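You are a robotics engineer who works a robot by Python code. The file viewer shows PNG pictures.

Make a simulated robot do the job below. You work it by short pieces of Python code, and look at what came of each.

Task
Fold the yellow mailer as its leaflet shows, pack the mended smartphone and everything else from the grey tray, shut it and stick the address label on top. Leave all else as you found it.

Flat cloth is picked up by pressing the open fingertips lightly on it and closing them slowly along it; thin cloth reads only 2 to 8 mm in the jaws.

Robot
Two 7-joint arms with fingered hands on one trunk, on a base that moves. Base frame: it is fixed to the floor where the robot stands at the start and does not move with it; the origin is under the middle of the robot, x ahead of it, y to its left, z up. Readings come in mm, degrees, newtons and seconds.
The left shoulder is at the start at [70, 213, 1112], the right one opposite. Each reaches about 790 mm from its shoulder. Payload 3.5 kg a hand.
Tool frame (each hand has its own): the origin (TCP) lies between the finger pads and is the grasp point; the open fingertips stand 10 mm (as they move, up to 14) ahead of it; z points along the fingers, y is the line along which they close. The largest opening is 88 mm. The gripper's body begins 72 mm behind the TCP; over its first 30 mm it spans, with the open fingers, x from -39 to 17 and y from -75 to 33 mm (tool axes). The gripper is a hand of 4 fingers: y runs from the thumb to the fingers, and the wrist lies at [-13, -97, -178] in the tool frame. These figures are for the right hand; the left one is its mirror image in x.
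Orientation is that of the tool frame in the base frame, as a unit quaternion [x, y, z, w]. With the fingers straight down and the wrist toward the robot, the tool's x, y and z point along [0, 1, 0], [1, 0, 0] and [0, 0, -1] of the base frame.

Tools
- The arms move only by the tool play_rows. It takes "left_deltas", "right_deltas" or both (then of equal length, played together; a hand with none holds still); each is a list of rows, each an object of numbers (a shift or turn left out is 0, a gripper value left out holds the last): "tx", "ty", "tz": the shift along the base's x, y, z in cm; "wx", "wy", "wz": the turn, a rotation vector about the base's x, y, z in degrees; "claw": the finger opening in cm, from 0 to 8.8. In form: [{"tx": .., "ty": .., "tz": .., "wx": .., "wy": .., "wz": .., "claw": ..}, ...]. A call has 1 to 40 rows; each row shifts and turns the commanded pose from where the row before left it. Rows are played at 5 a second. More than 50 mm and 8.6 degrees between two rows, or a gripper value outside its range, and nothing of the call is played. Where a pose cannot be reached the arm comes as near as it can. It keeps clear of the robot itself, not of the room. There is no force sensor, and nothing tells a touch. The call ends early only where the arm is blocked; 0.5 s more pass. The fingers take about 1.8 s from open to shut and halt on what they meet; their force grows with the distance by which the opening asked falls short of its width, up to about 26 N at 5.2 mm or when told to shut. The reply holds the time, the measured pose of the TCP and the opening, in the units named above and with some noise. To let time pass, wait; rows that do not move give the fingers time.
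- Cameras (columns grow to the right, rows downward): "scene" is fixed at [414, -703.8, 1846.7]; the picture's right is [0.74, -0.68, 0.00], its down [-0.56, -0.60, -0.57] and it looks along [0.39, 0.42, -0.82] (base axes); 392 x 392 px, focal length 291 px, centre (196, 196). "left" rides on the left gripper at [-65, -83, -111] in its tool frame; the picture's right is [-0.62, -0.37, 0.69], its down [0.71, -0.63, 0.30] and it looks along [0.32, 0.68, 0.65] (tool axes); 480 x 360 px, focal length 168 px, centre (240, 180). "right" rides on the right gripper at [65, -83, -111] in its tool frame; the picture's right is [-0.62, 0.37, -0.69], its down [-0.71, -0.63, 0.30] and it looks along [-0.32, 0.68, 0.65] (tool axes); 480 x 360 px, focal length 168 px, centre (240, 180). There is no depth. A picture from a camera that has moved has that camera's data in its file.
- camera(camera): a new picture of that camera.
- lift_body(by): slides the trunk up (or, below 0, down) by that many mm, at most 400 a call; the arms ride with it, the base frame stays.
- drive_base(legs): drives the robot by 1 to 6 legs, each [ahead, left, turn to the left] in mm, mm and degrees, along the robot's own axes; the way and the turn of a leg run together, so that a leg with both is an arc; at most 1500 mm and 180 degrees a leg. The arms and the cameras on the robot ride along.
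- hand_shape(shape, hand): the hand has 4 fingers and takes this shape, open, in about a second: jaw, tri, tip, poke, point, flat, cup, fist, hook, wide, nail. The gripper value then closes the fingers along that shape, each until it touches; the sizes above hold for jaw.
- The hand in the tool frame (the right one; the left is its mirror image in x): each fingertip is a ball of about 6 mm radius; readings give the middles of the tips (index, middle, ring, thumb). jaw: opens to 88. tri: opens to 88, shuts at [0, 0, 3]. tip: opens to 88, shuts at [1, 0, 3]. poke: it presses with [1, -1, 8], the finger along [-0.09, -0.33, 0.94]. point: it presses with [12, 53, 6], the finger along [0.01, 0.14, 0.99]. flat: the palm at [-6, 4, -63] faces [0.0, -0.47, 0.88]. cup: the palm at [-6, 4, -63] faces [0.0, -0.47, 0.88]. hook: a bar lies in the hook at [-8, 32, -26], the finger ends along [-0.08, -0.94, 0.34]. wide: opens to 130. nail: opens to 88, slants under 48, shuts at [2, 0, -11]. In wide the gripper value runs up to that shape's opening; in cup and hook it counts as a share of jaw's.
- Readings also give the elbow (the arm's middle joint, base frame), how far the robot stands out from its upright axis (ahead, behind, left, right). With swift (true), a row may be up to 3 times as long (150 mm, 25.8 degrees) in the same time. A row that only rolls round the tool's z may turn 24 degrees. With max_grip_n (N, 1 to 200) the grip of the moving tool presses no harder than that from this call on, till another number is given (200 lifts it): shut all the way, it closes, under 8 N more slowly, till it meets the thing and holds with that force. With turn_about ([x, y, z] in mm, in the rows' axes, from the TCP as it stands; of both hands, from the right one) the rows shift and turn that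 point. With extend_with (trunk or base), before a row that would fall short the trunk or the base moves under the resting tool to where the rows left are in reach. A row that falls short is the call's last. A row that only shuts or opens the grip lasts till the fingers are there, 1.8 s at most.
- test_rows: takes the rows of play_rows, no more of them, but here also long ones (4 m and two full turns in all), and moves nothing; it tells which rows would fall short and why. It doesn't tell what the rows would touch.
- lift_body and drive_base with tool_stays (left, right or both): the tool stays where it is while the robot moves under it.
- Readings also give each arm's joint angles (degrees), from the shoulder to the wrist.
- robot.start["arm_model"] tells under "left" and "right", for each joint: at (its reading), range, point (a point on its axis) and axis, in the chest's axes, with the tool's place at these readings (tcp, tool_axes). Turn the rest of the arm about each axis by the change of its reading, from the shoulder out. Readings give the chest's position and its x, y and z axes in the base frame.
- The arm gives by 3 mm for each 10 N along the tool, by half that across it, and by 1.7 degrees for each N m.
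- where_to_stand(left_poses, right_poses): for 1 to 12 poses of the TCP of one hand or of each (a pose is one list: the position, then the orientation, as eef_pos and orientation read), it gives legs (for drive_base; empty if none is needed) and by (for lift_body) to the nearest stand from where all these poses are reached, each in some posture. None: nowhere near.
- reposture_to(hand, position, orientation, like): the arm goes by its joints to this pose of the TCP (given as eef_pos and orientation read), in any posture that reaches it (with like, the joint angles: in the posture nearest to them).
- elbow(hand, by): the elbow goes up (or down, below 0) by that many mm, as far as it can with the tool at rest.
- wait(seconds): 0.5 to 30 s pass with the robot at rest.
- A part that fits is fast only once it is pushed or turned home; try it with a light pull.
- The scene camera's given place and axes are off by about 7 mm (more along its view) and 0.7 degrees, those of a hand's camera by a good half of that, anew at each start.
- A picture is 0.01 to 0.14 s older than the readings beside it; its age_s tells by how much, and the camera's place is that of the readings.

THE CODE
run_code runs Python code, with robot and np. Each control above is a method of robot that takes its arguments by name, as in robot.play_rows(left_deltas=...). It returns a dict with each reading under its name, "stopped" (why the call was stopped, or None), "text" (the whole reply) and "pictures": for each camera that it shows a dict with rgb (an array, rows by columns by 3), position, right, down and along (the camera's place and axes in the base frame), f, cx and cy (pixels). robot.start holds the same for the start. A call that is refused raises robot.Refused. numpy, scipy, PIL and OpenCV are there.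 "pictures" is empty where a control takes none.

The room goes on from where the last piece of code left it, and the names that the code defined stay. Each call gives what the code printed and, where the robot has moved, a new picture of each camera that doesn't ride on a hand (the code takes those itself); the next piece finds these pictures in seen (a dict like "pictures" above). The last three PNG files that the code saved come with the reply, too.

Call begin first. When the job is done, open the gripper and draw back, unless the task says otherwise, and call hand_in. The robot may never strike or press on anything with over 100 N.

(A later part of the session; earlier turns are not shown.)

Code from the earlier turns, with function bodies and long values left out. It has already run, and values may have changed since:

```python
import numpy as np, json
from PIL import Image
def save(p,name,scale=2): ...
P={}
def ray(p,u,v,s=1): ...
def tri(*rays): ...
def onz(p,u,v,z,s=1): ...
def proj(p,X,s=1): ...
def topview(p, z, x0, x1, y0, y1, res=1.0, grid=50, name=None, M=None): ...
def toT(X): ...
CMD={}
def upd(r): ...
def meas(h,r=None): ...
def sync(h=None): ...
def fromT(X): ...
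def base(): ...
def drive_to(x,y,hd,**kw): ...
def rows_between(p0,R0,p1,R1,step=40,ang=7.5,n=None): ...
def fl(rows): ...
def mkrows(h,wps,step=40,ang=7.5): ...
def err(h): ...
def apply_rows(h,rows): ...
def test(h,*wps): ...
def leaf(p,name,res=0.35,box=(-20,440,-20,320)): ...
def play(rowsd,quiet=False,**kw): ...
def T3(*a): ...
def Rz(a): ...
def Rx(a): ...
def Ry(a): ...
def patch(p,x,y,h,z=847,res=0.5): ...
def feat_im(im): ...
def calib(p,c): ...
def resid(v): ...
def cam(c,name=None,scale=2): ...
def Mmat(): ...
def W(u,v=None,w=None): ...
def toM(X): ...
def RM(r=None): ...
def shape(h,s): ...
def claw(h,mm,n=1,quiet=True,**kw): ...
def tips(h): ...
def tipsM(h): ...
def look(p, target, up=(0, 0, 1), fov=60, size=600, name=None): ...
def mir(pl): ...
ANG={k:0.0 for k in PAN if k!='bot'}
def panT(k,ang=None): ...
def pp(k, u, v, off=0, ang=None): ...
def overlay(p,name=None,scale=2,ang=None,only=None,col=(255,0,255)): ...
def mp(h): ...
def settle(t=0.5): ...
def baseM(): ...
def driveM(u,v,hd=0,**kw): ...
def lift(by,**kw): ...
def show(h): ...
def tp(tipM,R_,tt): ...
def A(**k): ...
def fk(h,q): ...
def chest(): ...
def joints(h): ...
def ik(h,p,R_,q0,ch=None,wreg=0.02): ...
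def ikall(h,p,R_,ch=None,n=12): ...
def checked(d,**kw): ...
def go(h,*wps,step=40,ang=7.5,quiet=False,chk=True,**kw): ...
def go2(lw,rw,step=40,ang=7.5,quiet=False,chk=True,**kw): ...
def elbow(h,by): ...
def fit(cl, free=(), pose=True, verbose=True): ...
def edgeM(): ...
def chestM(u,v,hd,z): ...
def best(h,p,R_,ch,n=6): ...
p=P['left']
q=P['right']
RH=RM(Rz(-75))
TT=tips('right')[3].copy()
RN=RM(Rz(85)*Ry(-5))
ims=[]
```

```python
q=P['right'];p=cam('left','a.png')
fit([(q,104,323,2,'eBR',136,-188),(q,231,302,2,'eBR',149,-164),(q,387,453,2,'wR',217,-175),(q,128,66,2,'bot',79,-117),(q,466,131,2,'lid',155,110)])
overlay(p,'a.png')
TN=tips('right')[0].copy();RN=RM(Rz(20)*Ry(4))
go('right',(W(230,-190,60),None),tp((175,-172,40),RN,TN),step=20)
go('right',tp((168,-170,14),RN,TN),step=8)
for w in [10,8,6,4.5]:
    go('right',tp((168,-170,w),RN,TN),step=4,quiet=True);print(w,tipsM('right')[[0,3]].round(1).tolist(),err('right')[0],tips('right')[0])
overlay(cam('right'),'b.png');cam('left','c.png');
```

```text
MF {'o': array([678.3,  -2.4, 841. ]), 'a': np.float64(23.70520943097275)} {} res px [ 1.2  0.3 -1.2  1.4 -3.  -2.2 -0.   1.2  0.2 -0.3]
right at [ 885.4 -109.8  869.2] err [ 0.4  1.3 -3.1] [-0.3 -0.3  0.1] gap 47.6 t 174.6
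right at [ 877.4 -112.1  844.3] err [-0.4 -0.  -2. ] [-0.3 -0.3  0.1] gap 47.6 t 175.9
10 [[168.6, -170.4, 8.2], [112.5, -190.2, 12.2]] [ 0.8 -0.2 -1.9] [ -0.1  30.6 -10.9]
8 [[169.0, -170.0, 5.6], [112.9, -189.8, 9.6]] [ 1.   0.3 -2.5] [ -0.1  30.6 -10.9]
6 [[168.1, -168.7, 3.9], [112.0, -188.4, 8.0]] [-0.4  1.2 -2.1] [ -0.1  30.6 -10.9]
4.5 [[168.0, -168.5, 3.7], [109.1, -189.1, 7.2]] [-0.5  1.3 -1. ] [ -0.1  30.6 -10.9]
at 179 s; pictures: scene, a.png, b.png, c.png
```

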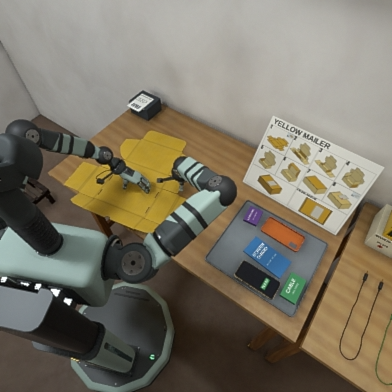

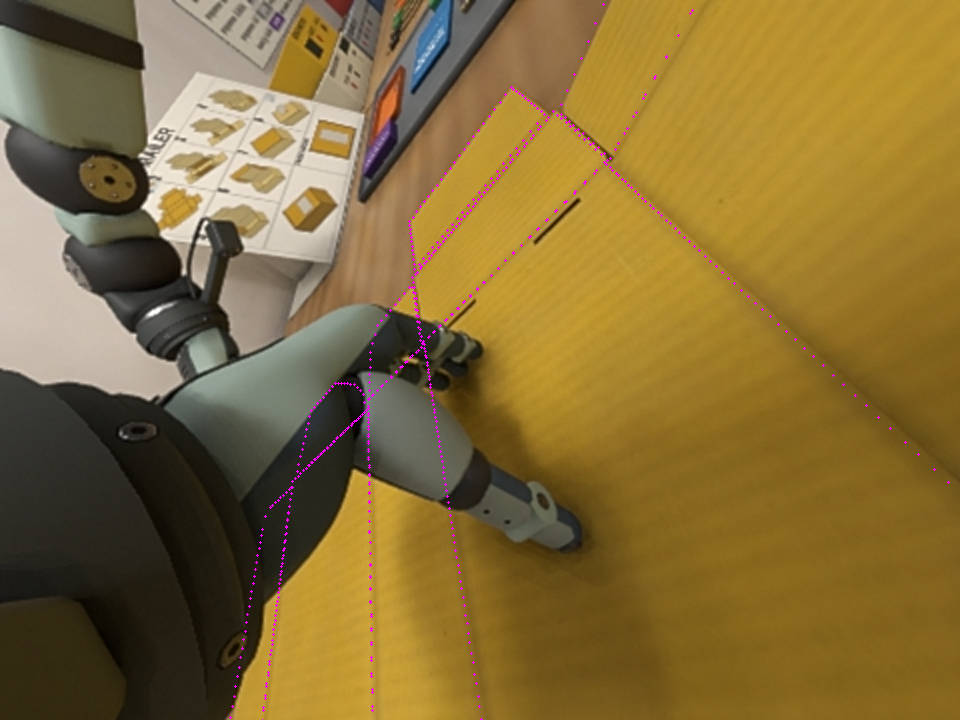

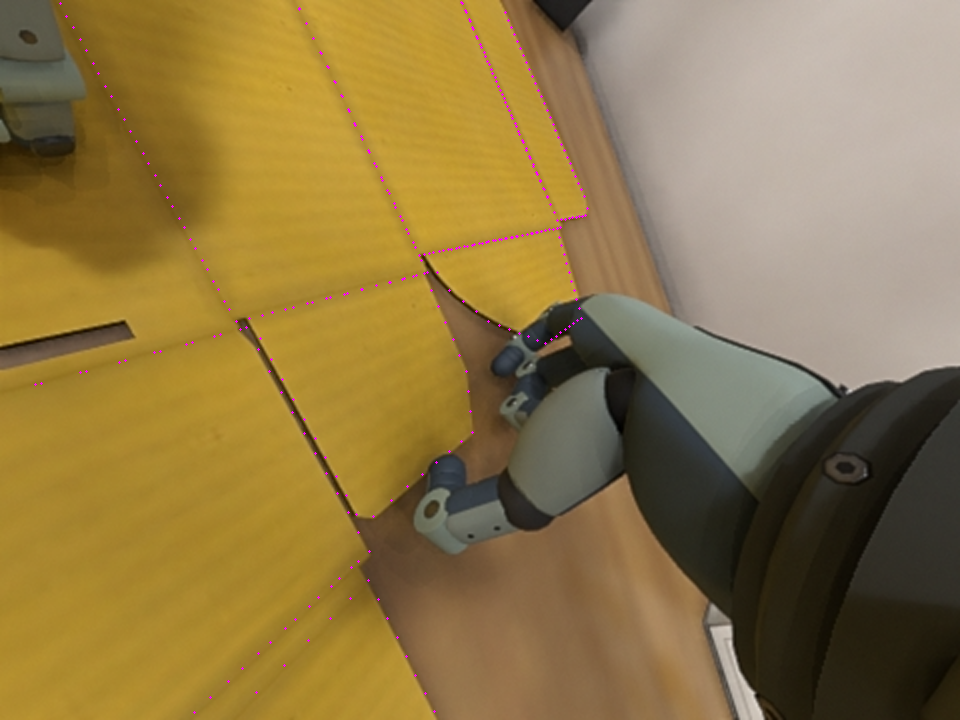

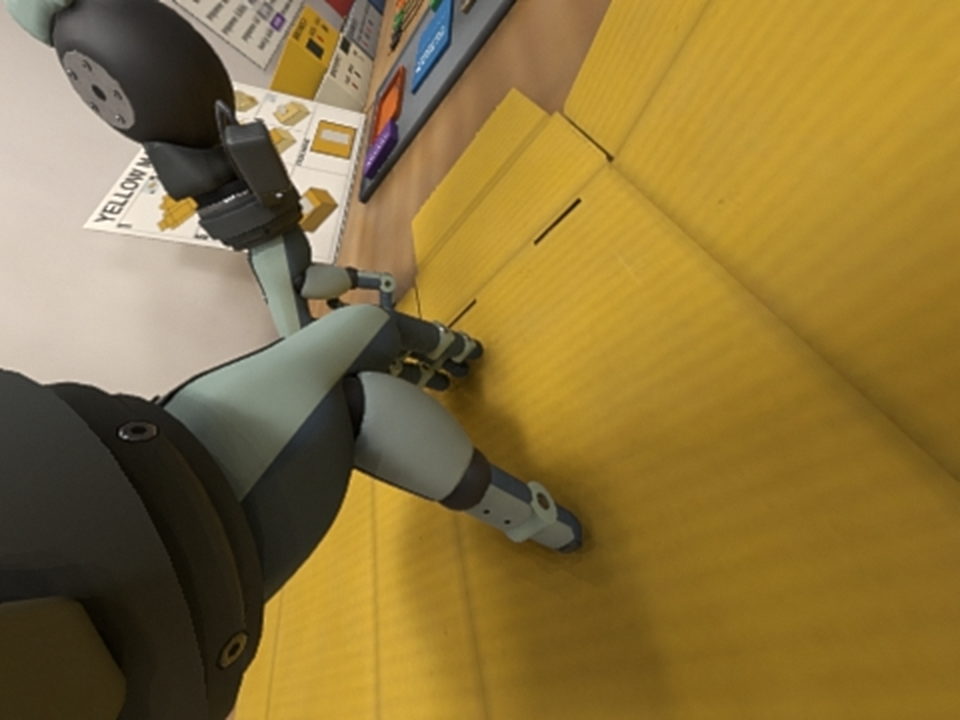

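```python
RN=RM(Rz(20)*Ry(8))
go('right',tp((166,-166,4.5),RN,TN),step=4,quiet=True)
ims=[]
for u,w in [(154,4.5),(149,4.5),(144,4.5),(142,12)]:
    go('right',tp((u,-168,w),RN,TN),step=1.5,quiet=True);print(u,tipsM('right')[[0,3]].round(1).tolist(),err('right')[0],tips('right')[0])
    ims.append(look(cam('right'),W(148,-168,5),fov=25,size=350)['rgb'])
Image.fromarray(np.hstack(ims)).save('a.png');overlay(P['right'],'b.png');
```

```text
154 [[153.8, -168.2, 6.3], [98.5, -186.7, 14.1]] [0.8 1.4 1.9] [ -0.5  29.  -10.2]
149 [[150.8, -166.8, 5.3], [94.4, -186.1, 12.8]] [1.4 2.3 0.6] [ -0.2  30.2 -10.7]
144 [[149.5, -166.9, 3.8], [91.7, -186.7, 12.4]] [3.7 2.8 0.2] [-0.5 31.8 -9.8]
142 [[140.8, -169.3, 11.2], [86.6, -188.2, 18.8]] [ 1.3 -0.  -1.3] [  0.   28.  -11.2]
at 185 s; pictures: scene, a.png, b.png
```

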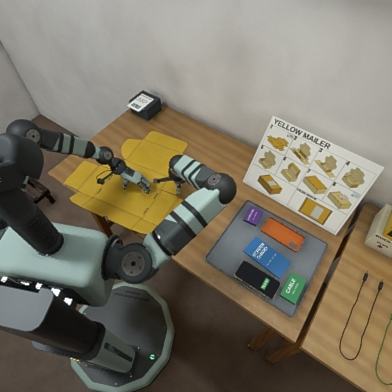

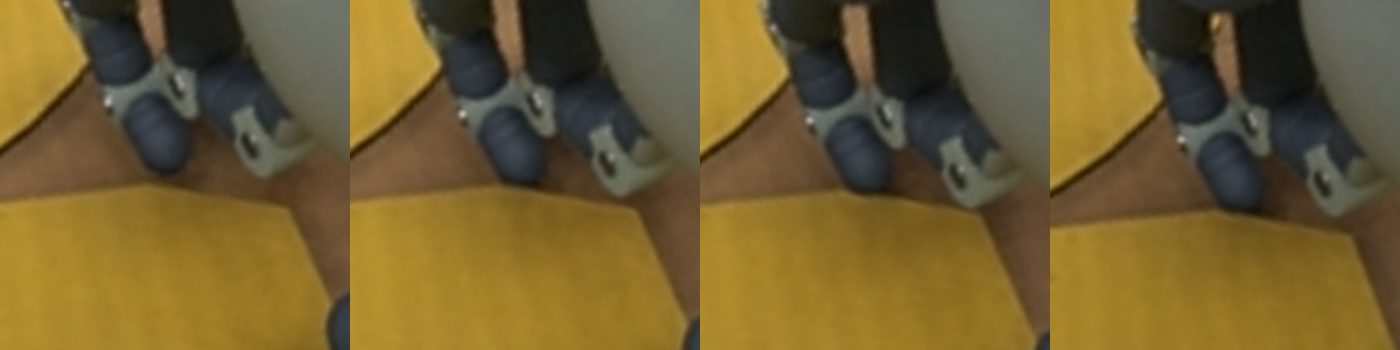

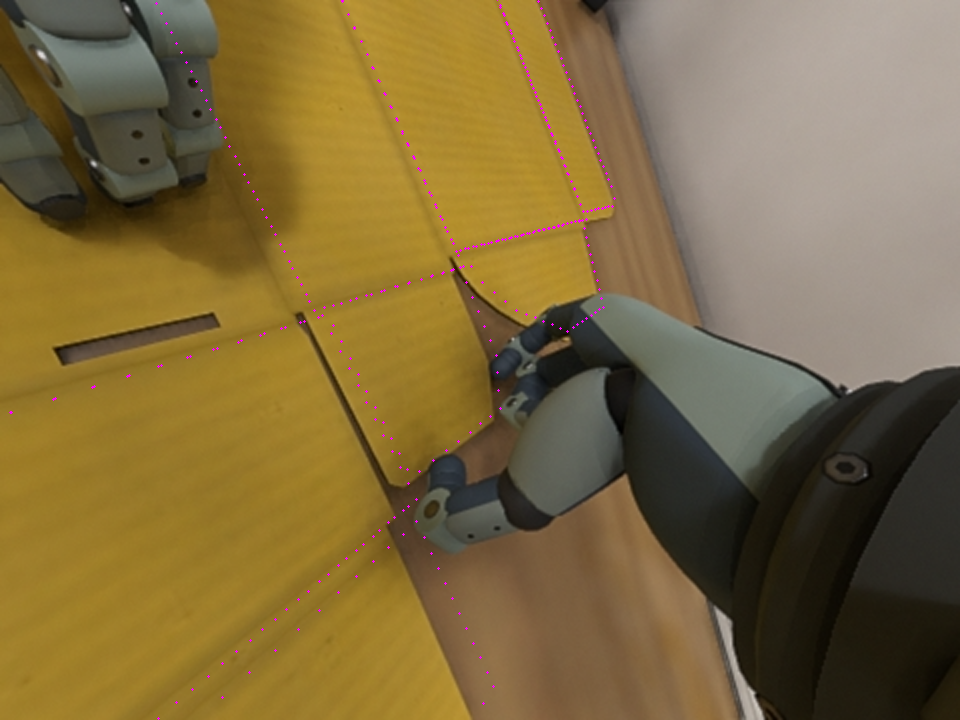

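```python
go('right',tp((140,-166,22),RN,TN),step=1.5);print(tipsM('right')[[0,3]].round(1).tolist())
overlay(cam('right'),'b.png');p=cam('left');look(p,W(130,-160,20),fov=40,name='a.png');
```

```text
right at [ 850.7 -120.4  853.7] err [ 0.6 -0.3 -2.8] [-0.3  0.1 -0.1] gap 48.1 t 187.1
[[141.3, -166.3, 18.5], [83.7, -186.1, 27.3]]
at 187 s; pictures: scene, b.png, a.png
```

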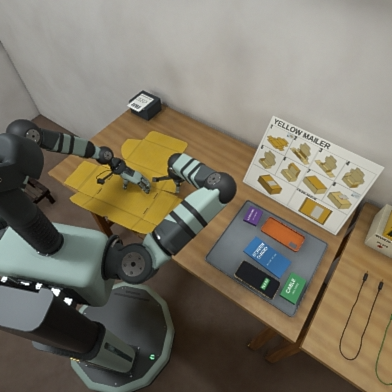

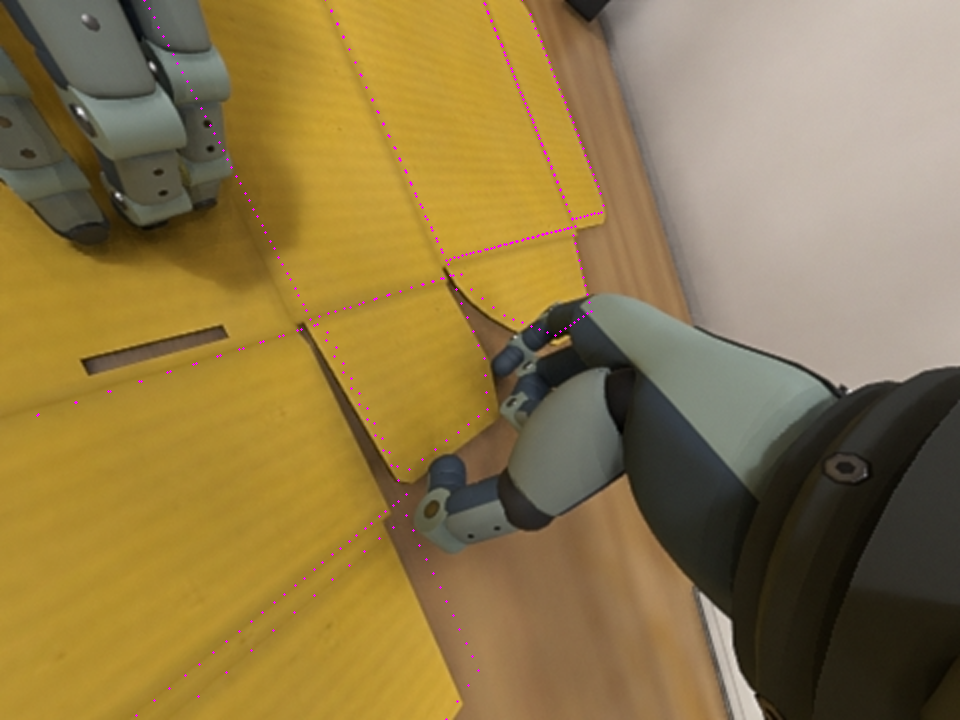

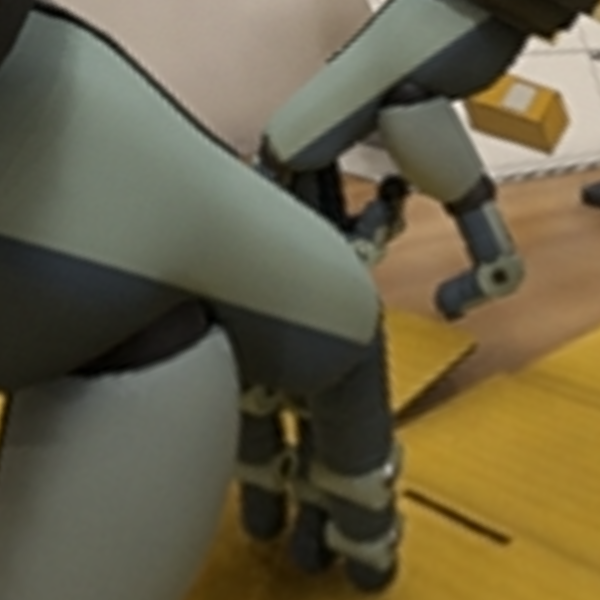

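```python
go('right',tp((150,-168,12),RN,TN),tp((160,-168,14),RN,TN),tp((175,-168,60),RN,TN),step=6)
go('left',(W(25,-20,40),None),step=15)
RH=RM(Ry(-28)*Rz(-90))
TLi=tips('left')[0].copy();TLt=tips('left')[3].copy();print(tips('left'))
RN=RM(Rz(10)*Ry(8))
go2([(W(-15,-30,50),RH)],[tp((315,-128,50),RN,TN)],step=20)
show('left');print(joints('left'),joints('right'))
overlay(cam('left'),'a.png');overlay(cam('right'),'b.png');
```

```text
right at [ 883.  -106.4  891.3] err [-0.   1.4 -3.2] [-0.   0.2  0.2] gap 47.9 t 190.2
left at [707.7 -10.9 881.4] err [-1.5 -0.2  0.4] [ 0.1 -0.2 -0. ] gap 87.4 t 191.3
[[ -4.8  49.3   2.2]
 [  9.   49.5   2.1]
 [ 23.3  49.9   0.1]
 [ -0.1 -51.5   0.4]]
left at [674.  -34.8 892.8] err [-2.6  1.1  1.8] [-0.1  0.1  0.1] gap 87.4 t 193.5
right at [992.6  -8.1 882.1] err [ 0.9  2.5 -2.4] [-0.   0.   0.2] gap 47.9 t 193.5
left tcpM [-16.9 -27.9  51.8] cmdM [-15. -30.  50.] tipsM [[-20.1, -77.2, 47.7], [-8.0, -77.4, 54.2], [3.7, -77.8, 62.7], [-16.9, 23.6, 51.3]]
[138.2  -2.9  19.8 121.4 -25.9   8.7 -96. ] [103.4  10.5  47.5  40.3  47.3 -19.8 -43.8]
at 194 s; pictures: scene, a.png, b.png
```

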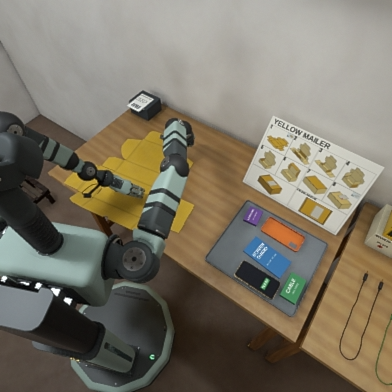

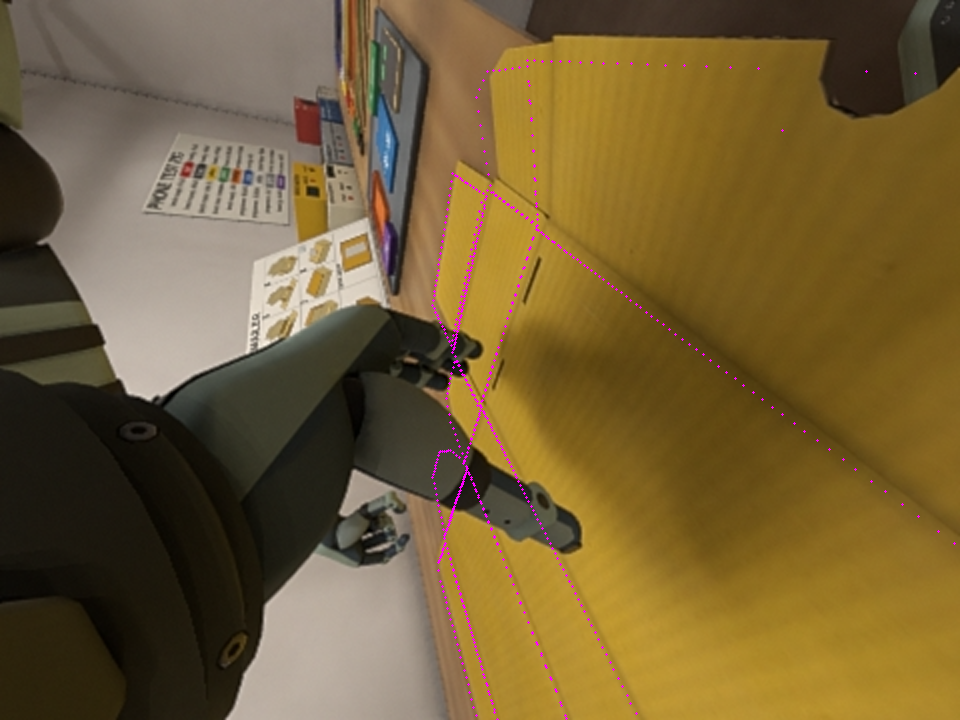

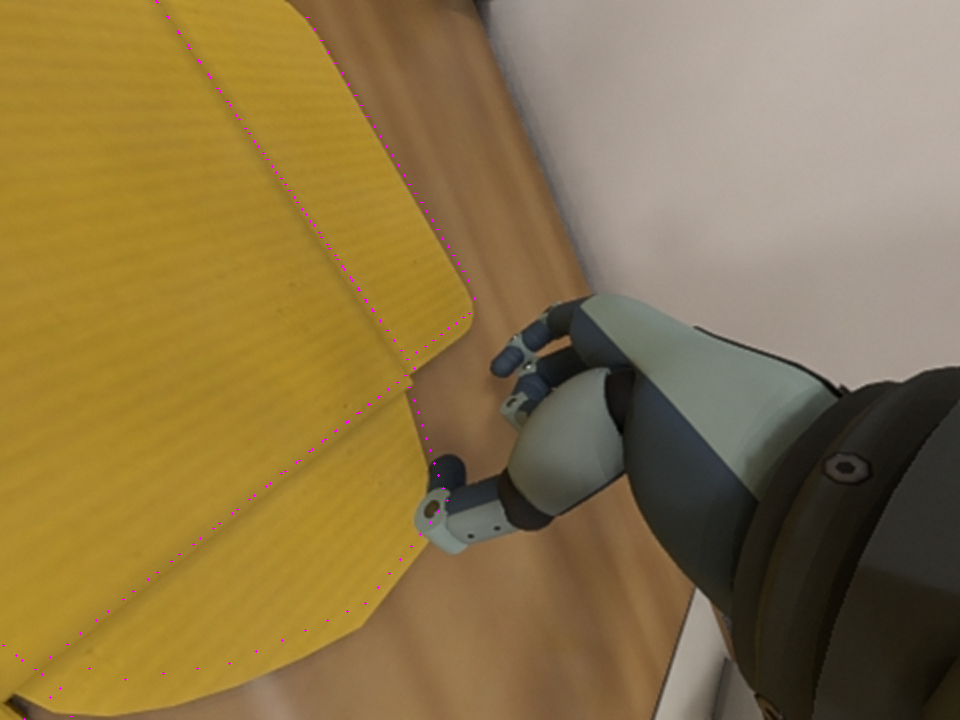

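```python
p=P['left'];q=P['right']
fit([(q,412,382,2,'lid',302.5,-108),(q,365,625,2,'wR',217,-175),(q,10,695,2,'lid',156,-109),(p,533,280,2,'bot',-40,-112.5),(p,498,374,2,'bot',40.5,-112.5),(p,458,161,2,'IR',-70.5,-278),(p,555,36,2,'F',-153,-116.5)],['F'])
RH=RM(Rx(-1.8)*Ry(-28)*Rz(-90))
print(toM(RH.apply(tips('left'))+W(-15,-30,10)))
go('left',(W(-15,-30,20),RH),step=10)
go('left',(W(-15,-30,2),RH),step=4);show('left')
RN=RM(Rz(5)*Ry(8))
go('right',tp((308,-123,20),RN,TN),step=10)
for w in [10,8,6,4.5]:
    go('right',tp((308,-123,w),RN,TN),step=4,quiet=True);print(w,tipsM('right')[[0,3]].round(1).tolist(),err('right')[0],tips('right')[0])
overlay(cam('right'),'b.png');
```

```text
MF {'o': array([673.2,  -1.7, 841. ]), 'a': np.float64(22.391012254296616)} {'F': 19.7} res px [-1.2  0.1 -5.8  1.   2.4 -0.2 -1.9  0.6 -0.7  0.5 -0.8  0.4 -0.1 -0.6]
[[-18.2 -79.4   7.4]
 [ -6.1 -79.4  13.9]
 [  5.6 -79.5  22.4]
 [-14.9  21.5   8. ]]
left at [669.7 -35.1 861.6] err [-1.   0.   0.6] [ 0.   0.  -0.1] gap 87.4 t 194.7
left at [668.4 -35.8 849.7] err [-2.3 -0.7  6.7] [-0.  -0.3 -0. ] gap 85.1 t 196.2
left tcpM [-17.4 -29.7   8.7] cmdM [-15. -30.   2.] tipsM [[-20.1, -78.9, 7.7], [-8.5, -79.1, 12.8], [3.1, -79.2, 21.4], [-14.9, 22.3, 6.5]]
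right at [978.  -11.4 852.5] err [ 1.5  1.2 -2. ] [ 0.2 -0.   0.1] gap 47.9 t 198.2
10 [[308.7, -121.0, 8.1], [249.6, -126.5, 16.1]] [ 1.   1.4 -1.9] [  0.9  29.9 -10.8]
8 [[307.7, -121.6, 7.8], [248.6, -127.1, 15.8]] [ 0.3  0.5 -0.2] [  0.9  29.9 -10.8]
6 [[309.0, -121.7, 4.3], [250.0, -127.2, 12.3]] [ 1.6  0.9 -1.7] [  0.9  29.9 -10.8]
4.5 [[308.0, -123.6, 4.7], [250.3, -127.0, 11.9]] [ 1.9  1.1 -0.5] [ -0.9  28.3 -11.2]
at 201 s; pictures: scene, b.png
```

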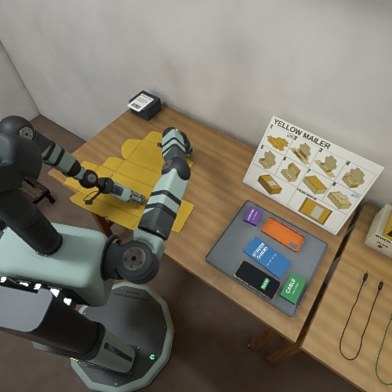

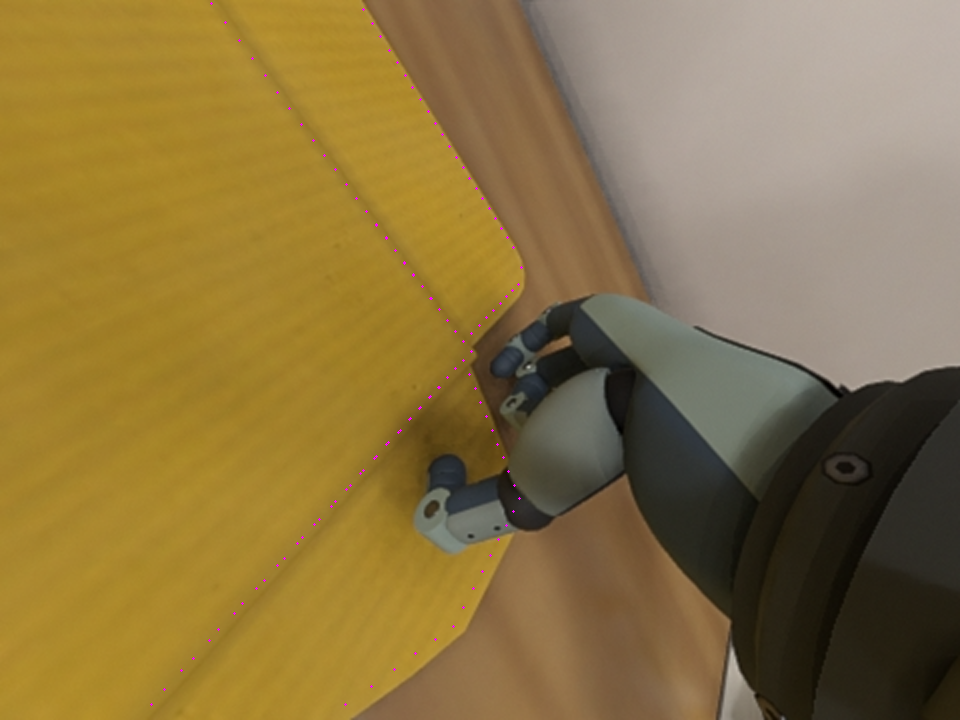

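```python
go('right',tp((298,-121,4.5),RN,TN),step=2.5,quiet=True)
go('right',tp((289.5,-120,4.5),RN,TN),step=1.5,quiet=True);print(tipsM('right')[0],err('right')[0])
def arcB(a,r,v,dw=4.5): return (76.5+r*np.cos(np.radians(a)),v,dw+r*np.sin(np.radians(a)))
go('right',tp(arcB(2,211.5,-120),RN,TN),tp(arcB(5,210.5,-120),RN,TN),step=2,quiet=True);print(tipsM('right')[0],err('right')[0])
overlay(cam('right'),'a.png')
go('right',tp(arcB(10,210.5,-120),RN,TN),tp(arcB(15,210,-120),RN,TN),step=4,quiet=True);print(tipsM('right')[0],err('right')[0])
overlay(cam('right'),'b.png',ang=A(B=15));overlay(cam('left'),'c.png',ang=A(B=15));
```

```text
[ 295.5 -118.9    7.2] [3.6 1.6 2.9]
[ 290.7 -122.2   23.1] [ 6.  -0.2 -0.8]
[ 284.  -122.7   59.1] [ 6.3 -0.7 -0.8]
at 210 s; pictures: scene, a.png, b.png, c.png
```

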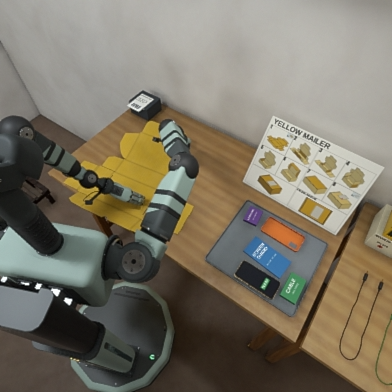

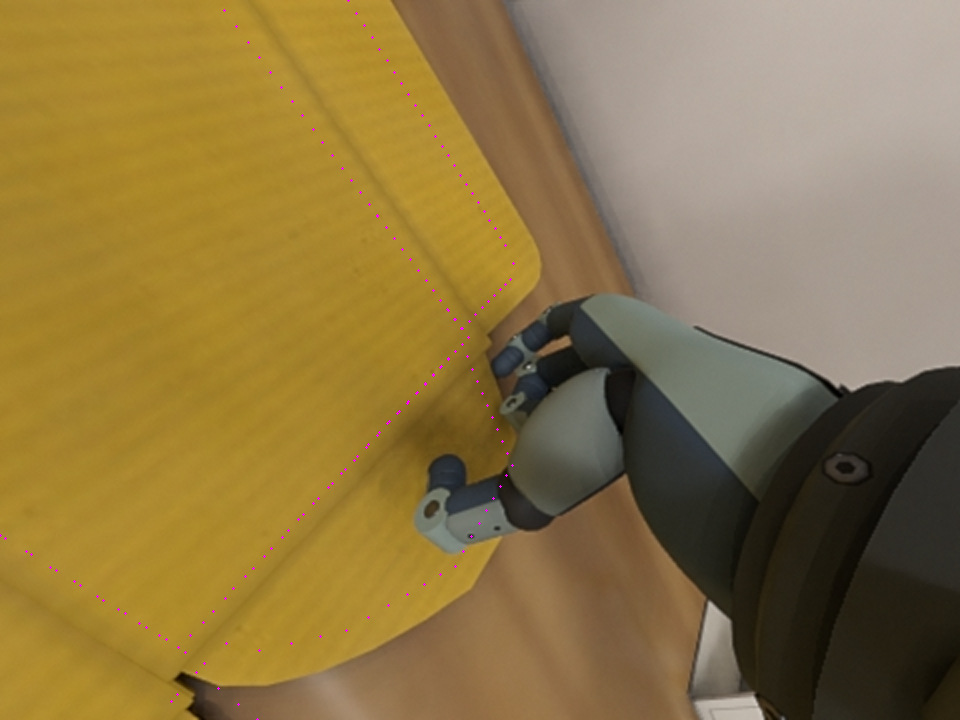

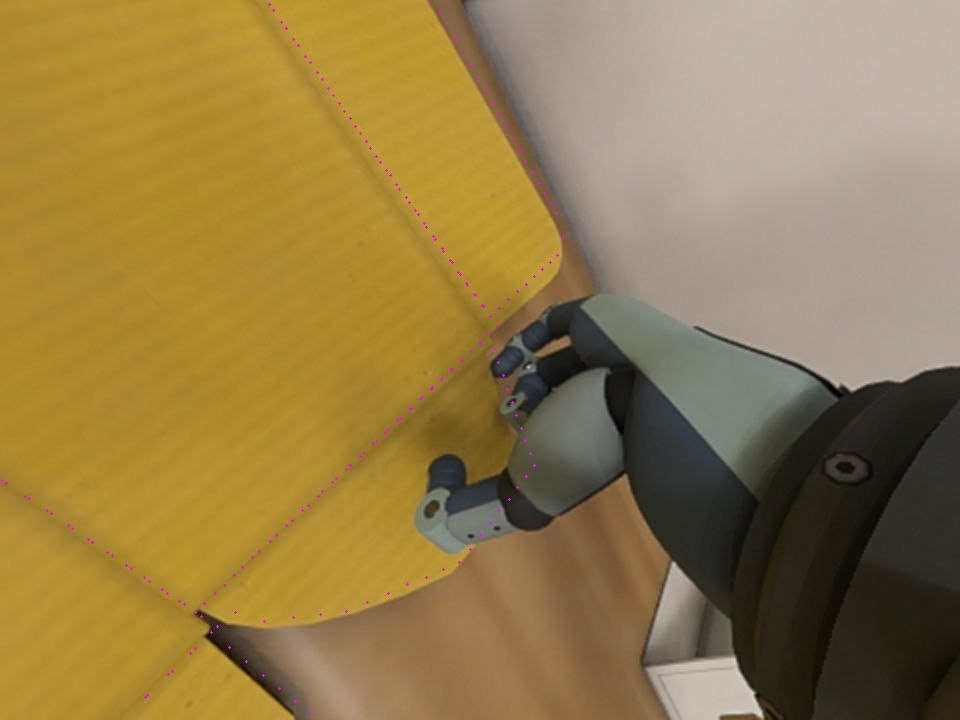

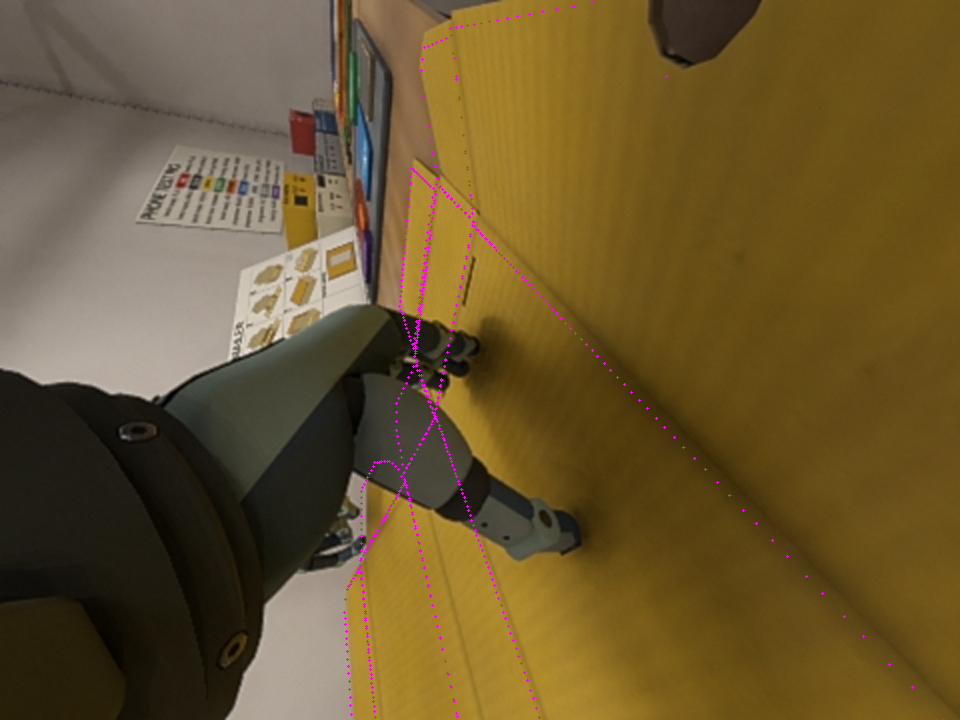

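```python
def RNa(a): return RM(Ry(-max(0,a-15)*0.8)*Rz(5)*Ry(8))
for aa in [(20,25,30,35),(40,45,50,55)]:
    go('right',*[tp(arcB(a,211,-120,4.5*np.cos(np.radians(a))),RNa(a),TN) for a in aa],step=6,quiet=True);print(tipsM('right')[0],err('right')[0],mp('left'))
    overlay(cam('right'),'a.png' if aa[0]==20 else 'b.png',ang=A(B=aa[-1]))
overlay(cam('left'),'c.png',ang=A(B=55));
```

```text
[ 250.5 -120.7  122.2] [ 3.   0.4 -1.3] [-17.7 -29.6   8.8]
[ 197.1 -118.8  174.1] [-0.5  1.3 -0.9] [-17.4 -29.2   9. ]
at 219 s; pictures: scene, a.png, b.png, c.png
```

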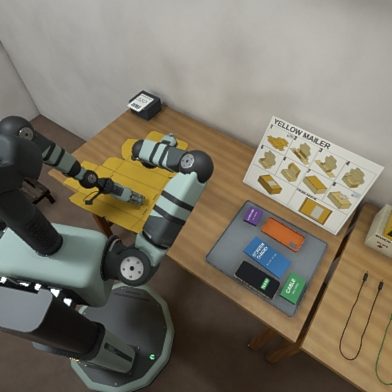

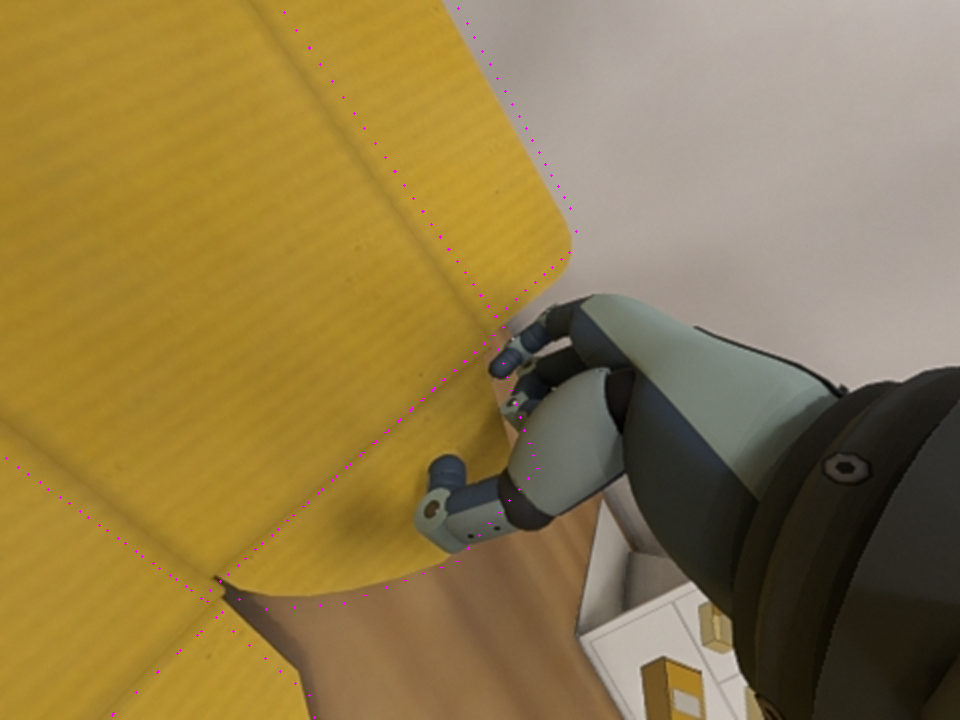

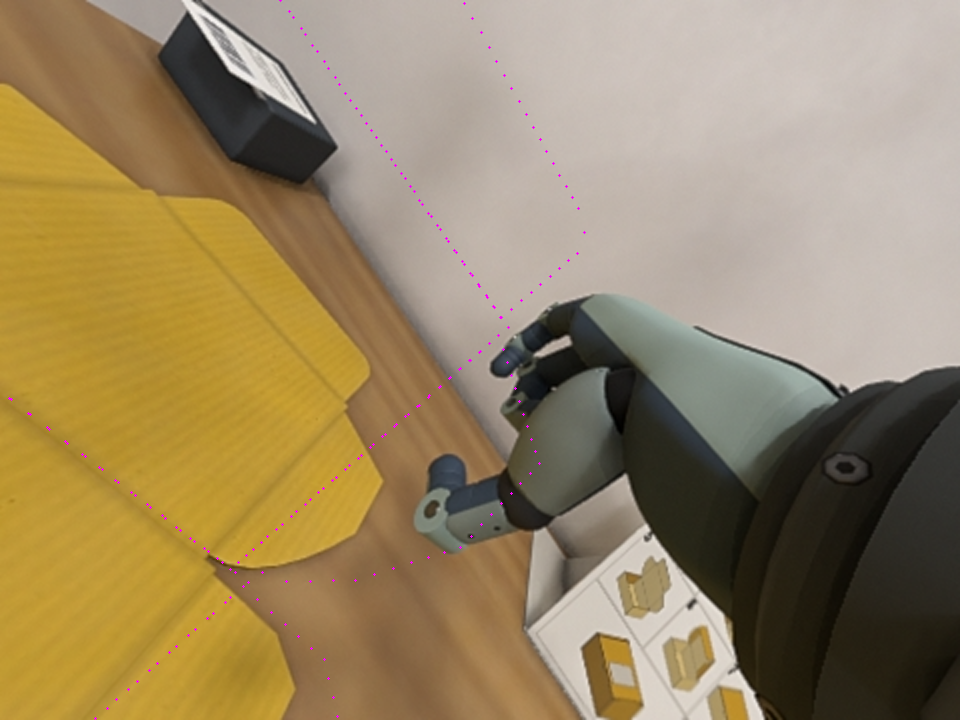

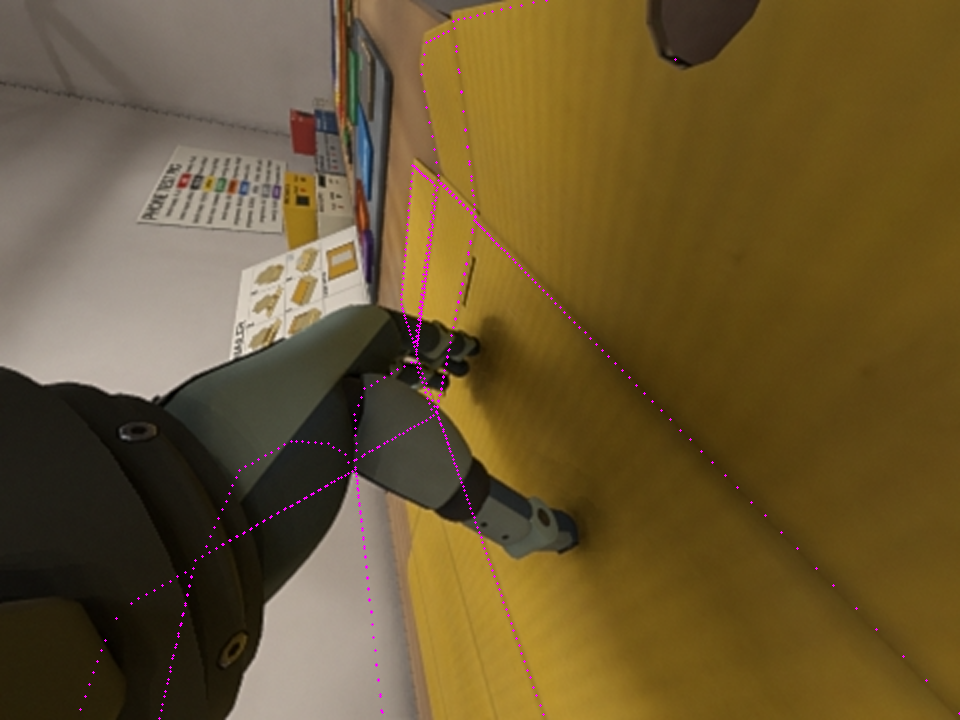

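```python
q=P['right'];ANG['B']=8
fit([(q,346,406,2,'lid',302.5,-108),(q,153,190,2,'lid',302.5,108),(q,382,482,2,'wR',273,-175),(q,208,556,2,'lid',156,-109),(q,277,633,2,'eBR',149,-164)],['B','lid','wR'],pose=False)
print(pp('wR',273,-175),pp('wR',217,-175),pp('lid',302,-108),pp('lid',155,-108))
RN=RM(Rz(60)*Ry(0))
go('right',tp((250,-235,70),RN,TN),step=25)
overlay(cam('right'),'a.png');
```

```text
MF {'o': array([673.2,  -1.7, 841. ]), 'a': np.float64(22.391012254296616)} {'B': -6.9, 'lid': 11.1, 'wR': -0.3} res px [-1.1 -2.9 -4.  -1.9 -2.2 -4.4 -2.5 -3.3 -2.8 -6.1]
[ 272.2 -175.     0.1] [ 216.3 -175.    -4. ] [ 301.  -108.     2.6] [ 154.4 -108.    -8.2]
right at [ 990.6 -154.1  899.7] err [ 0.9 -0.1 -0.4] [-0.2  0.1 -0.1] gap 47.5 t 223.1
at 223 s; pictures: scene, a.png
```

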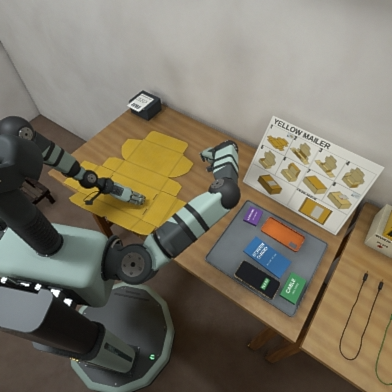

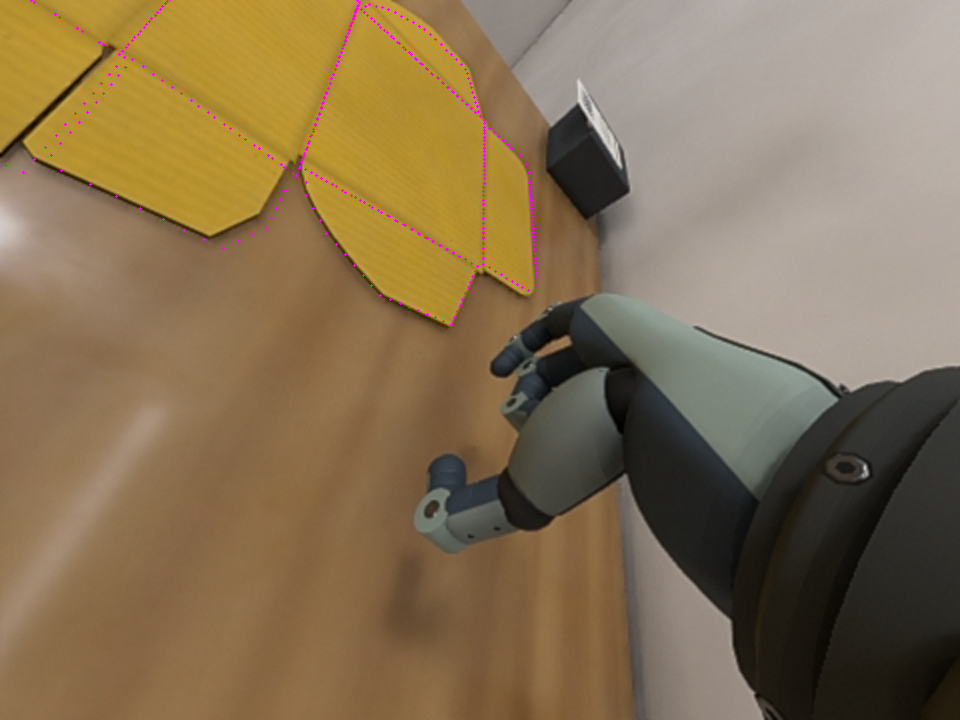

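```python
q=P['right']
for k in ['B','lid','wR']: ANG[k]=0
fit([(q,451,325,2,'wR',273,-175),(q,382,296,2,'wR',217,-175),(q,302,162,2,'lid',156,-109),(q,210,236,2,'eBR',136,-188),(q,113,48,2,'bot',79,-117),(q,484,122,2,'lid',302.5,108)],['eBR'])
show('left')
go('left',(toM(CMD['left'][0])*0+CMD['left'][0]-[0,0,1.5],None),quiet=True)
RN=RM(Rz(0)*Ry(10));TN=np.array([0,30,-10.9])
go('right',tp((308,-123,50),RN,TN),step=25)
go('right',tp((306,-123,12),RN,TN),step=10);bias=err('right')[0]
go('right',tp((305,-123,4.5),RN,TN),step=3,quiet=True)
go('right',tp((298,-121,4.5),RN,TN),step=2.5,quiet=True);print(tipsM('right')[0])
go('right',tp((289.5,-120,4.5),RN,TN),step=1.5,quiet=True);print(tipsM('right')[0],err('right')[0])
def RNa(b): return RM(Ry(10+min(b,40)*0.4))
r_=211.5
def liftB(bs,target=4.0):
    global r_
    for b in bs:
        c=arcB(b,r_,-120,4.5*np.cos(np.radians(b)))
        go('right',tp(c,RNa(b),TN),step=5,quiet=True)
        t=tipsM('right')[0];e=(t-c)@np.array([np.cos(np.radians(b)),0,np.sin(np.radians(b))])
        print(b,round(r_,1),t,round(e,1))
        r_-=np.clip(0.7*(target-e),-1,2.5)
liftB([2,5,10,15,20,25,30,35])
overlay(cam('right'),'a.png',ang=A(B=35));
```

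```text
MF {'o': array([670.7,  -4.2, 841. ]), 'a': np.float64(21.804485625502657)} {'eBR': 2.0} res px [-1.6  0.9 -2.2 -1.3 -0.6 -1.8  1.4  0.5  0.2  1.7 -0.5  0.6]
left tcpM [-14.2 -29.4  10.4] cmdM [-11.5 -28.8   2. ] tipsM [[-17.2, -75.0, 7.4], [-4.9, -78.7, 14.9], [6.8, -78.6, 23.4], [-13.8, 20.7, 9.2]]
right at [973.6 -14.6 883.8] err [ 0.4  1.  -1.7] [-0.1  0.1  0.2] gap 47.5 t 227.9
right at [971.7 -15.8 845.7] err [ 0.3  0.6 -1.8] [0. 0. 0.] gap 47.5 t 229.2
[ 301.7 -119.5    5.2]
[ 297.2 -120.1    7.8] [3.7 1.6 2.8]
2 211.5 [ 294.8 -120.7   11.1] 6.9
5 212.5 [ 293.1 -121.3   24.1] 5.0
10 213.2 [ 289.2 -122.5   42.8] 2.9
15 212.5 [ 285.  -122.2   60.4] 3.4
20 212.1 [ 277.9 -121.4   76. ] 1.8
25 210.5 [ 269.6 -121.8   93.2] 2.2
30 209.2 [ 259.3 -121.3  110. ] 2.1
35 207.9 [ 249.8 -121.5  122.9] 2.4
at 243 s; pictures: scene, a.png
```

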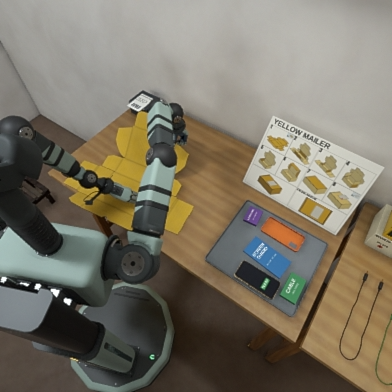

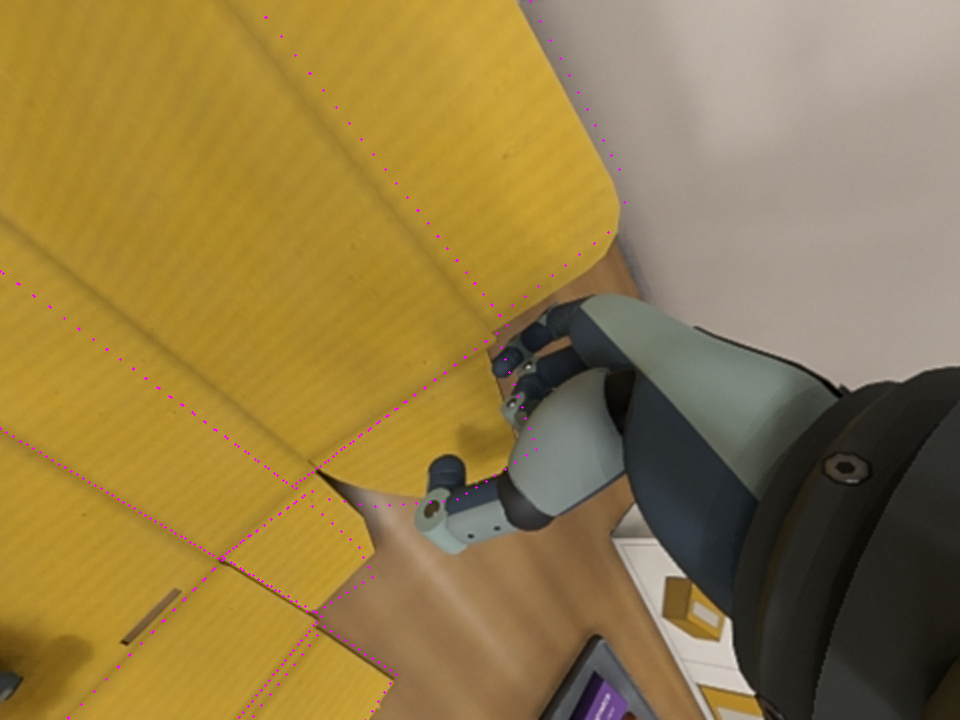

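```python
q=P['right'];ANG['B']=15;ANG['lid']=25
fit([(q,318,469,2,'lid',156,-109),(q,495,342,2,'lid',302.5,-108),(q,373,552,2,'eBR',136,-188),(q,364,517,2,'eBR',149,-164),(q,220,560,2,'bot',79,-117),(q,152,616,2,'bot',40.5,-112.5),(q,396,679,2,'IR',71,-278)],['B','lid','eBR'])
overlay(q,'a.png');print(tipsM('right'),tips('right'),pp('wR',292,-120))
```

```text
MF {'o': array([670. ,  -5.3, 841. ]), 'a': np.float64(21.18727121957275)} {'B': 14.3, 'lid': 30.6, 'eBR': -1.8} res px [-3.5 -2.6  0.8  0.1  1.3 -0.6  0.7  0.9  0.9  0.2  0.9  0.9 -0.9  1.2]
[[ 252.2 -118.   122.9]
 [ 232.9 -126.3  162.4]
 [ 233.9 -139.8  169.2]
 [ 196.5 -117.5  147.7]] [[  0.   29.9 -11.4]
 [ -8.2  -3.8 -39.6]
 [-21.7  -5.8 -46.2]
 [  1.  -31.1 -11.5]] [ 249.3 -120.   117.5]
at 243 s; pictures: a.png
```

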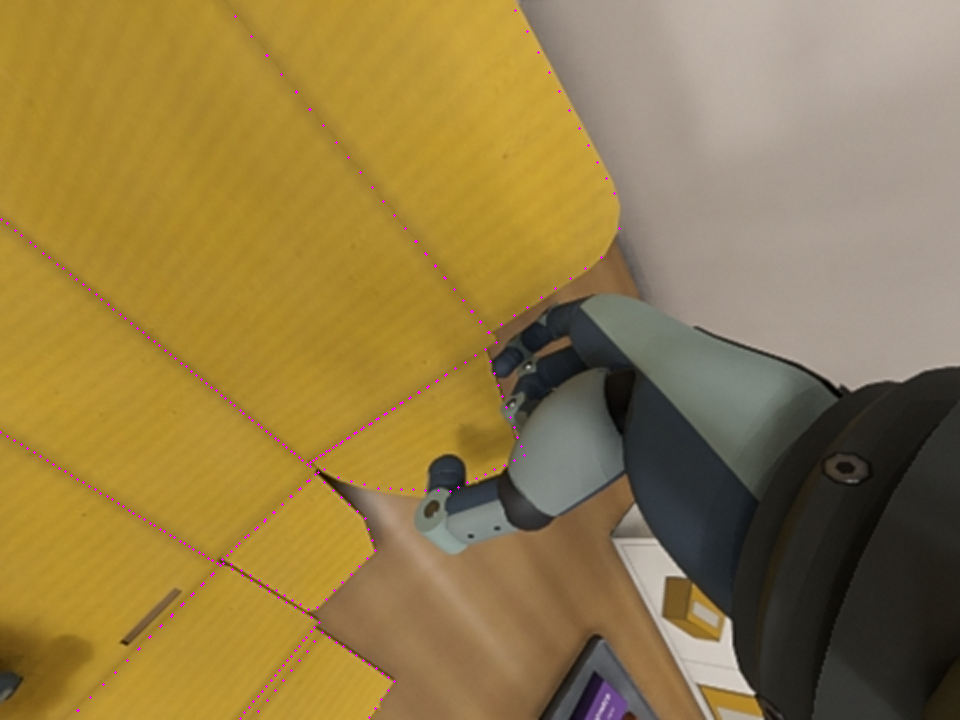

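```python
t=tipsM('right')[0];c0=toM(CMD['right'][0]+CMD['right'][1].apply(TN));print(t,c0,np.hypot(t[0]-76.5,t[2]-1),np.hypot(c0[0]-76.5,c0[2]-1),np.degrees(np.arctan2(c0[2]-1,c0[0]-76.5)))
def arc(b,r,v): return np.array([76.5+r*np.cos(np.radians(b)),v,1+r*np.sin(np.radians(b))])
for b,r,a in [(40,210,27),(45,209.3,29),(50,208.6,31),(55,208,33),(60,207.5,35)]:
    c=arc(b,r,-117);go('right',tp(c,RM(Ry(a)),TN),step=5,quiet=True)
    t=tipsM('right')[0];print(b,t,round((t-c)@np.array([np.cos(np.radians(b)),0,np.sin(np.radians(b))]),1))
overlay(cam('right'),'a.png',ang=A(B=38,lid=32));show('left')
```

```text
[ 252.2 -118.   122.9] [ 249.2 -116.6  122.9] 213.87540380273214 211.4364570937382 35.22011059728575
40 [ 237.9 -118.   134.8] -0.4
45 [ 225.9 -118.1  146.8] -0.6
50 [ 210.5 -115.6  157.6] -2.5
55 [ 197.  -115.6  170. ] -0.5
60 [ 180.7 -117.   178.9] -1.3
left tcpM [-10.6 -27.7   9.9] cmdM [-10.1 -28.1   0.5] tipsM [[-12.6, -74.3, 7.5], [-0.7, -76.8, 14.5], [11.0, -76.6, 23.1], [-11.4, 23.0, 9.4]]
at 252 s; pictures: scene, a.png
```

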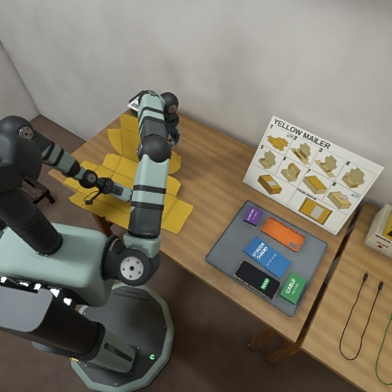

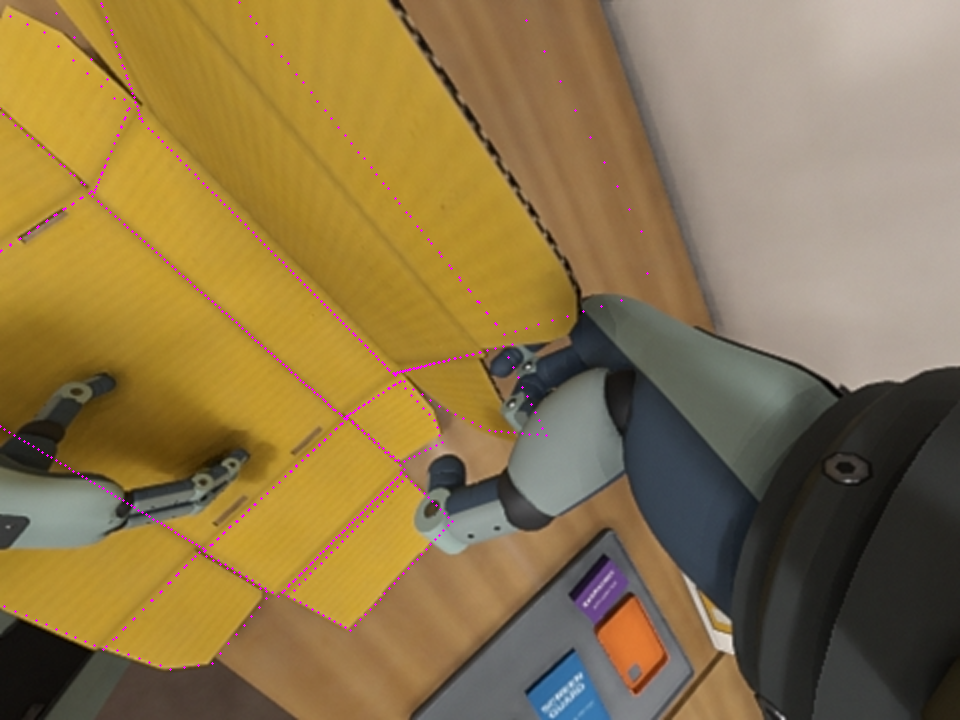

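```python
c=arc(60,207.5,-117)+np.array([-0.29,0,-0.96])*13+[0,-4,0]
go('right',tp(c,RM(Ry(35)),TN),step=2.5);print(tipsM('right')[0],c)
overlay(cam('right'),'a.png',ang=A(B=38,lid=35));show('left')
```

```text
right at [ 849.6  -64.5 1015.5] err [ 0.1  1.  -2. ] [0.  0.2 0.2] gap 47.6 t 255.3
[ 177.5 -119.9  166.5] [ 176.5 -121.   168.2]
left tcpM [-10.8 -27.2   9.9] cmdM [-10.1 -28.1   0.5] tipsM [[-12.7, -73.8, 7.4], [-0.8, -76.4, 14.4], [10.8, -76.1, 23.0], [-10.9, 21.4, 7.8]]
at 255 s; pictures: scene, a.png
```

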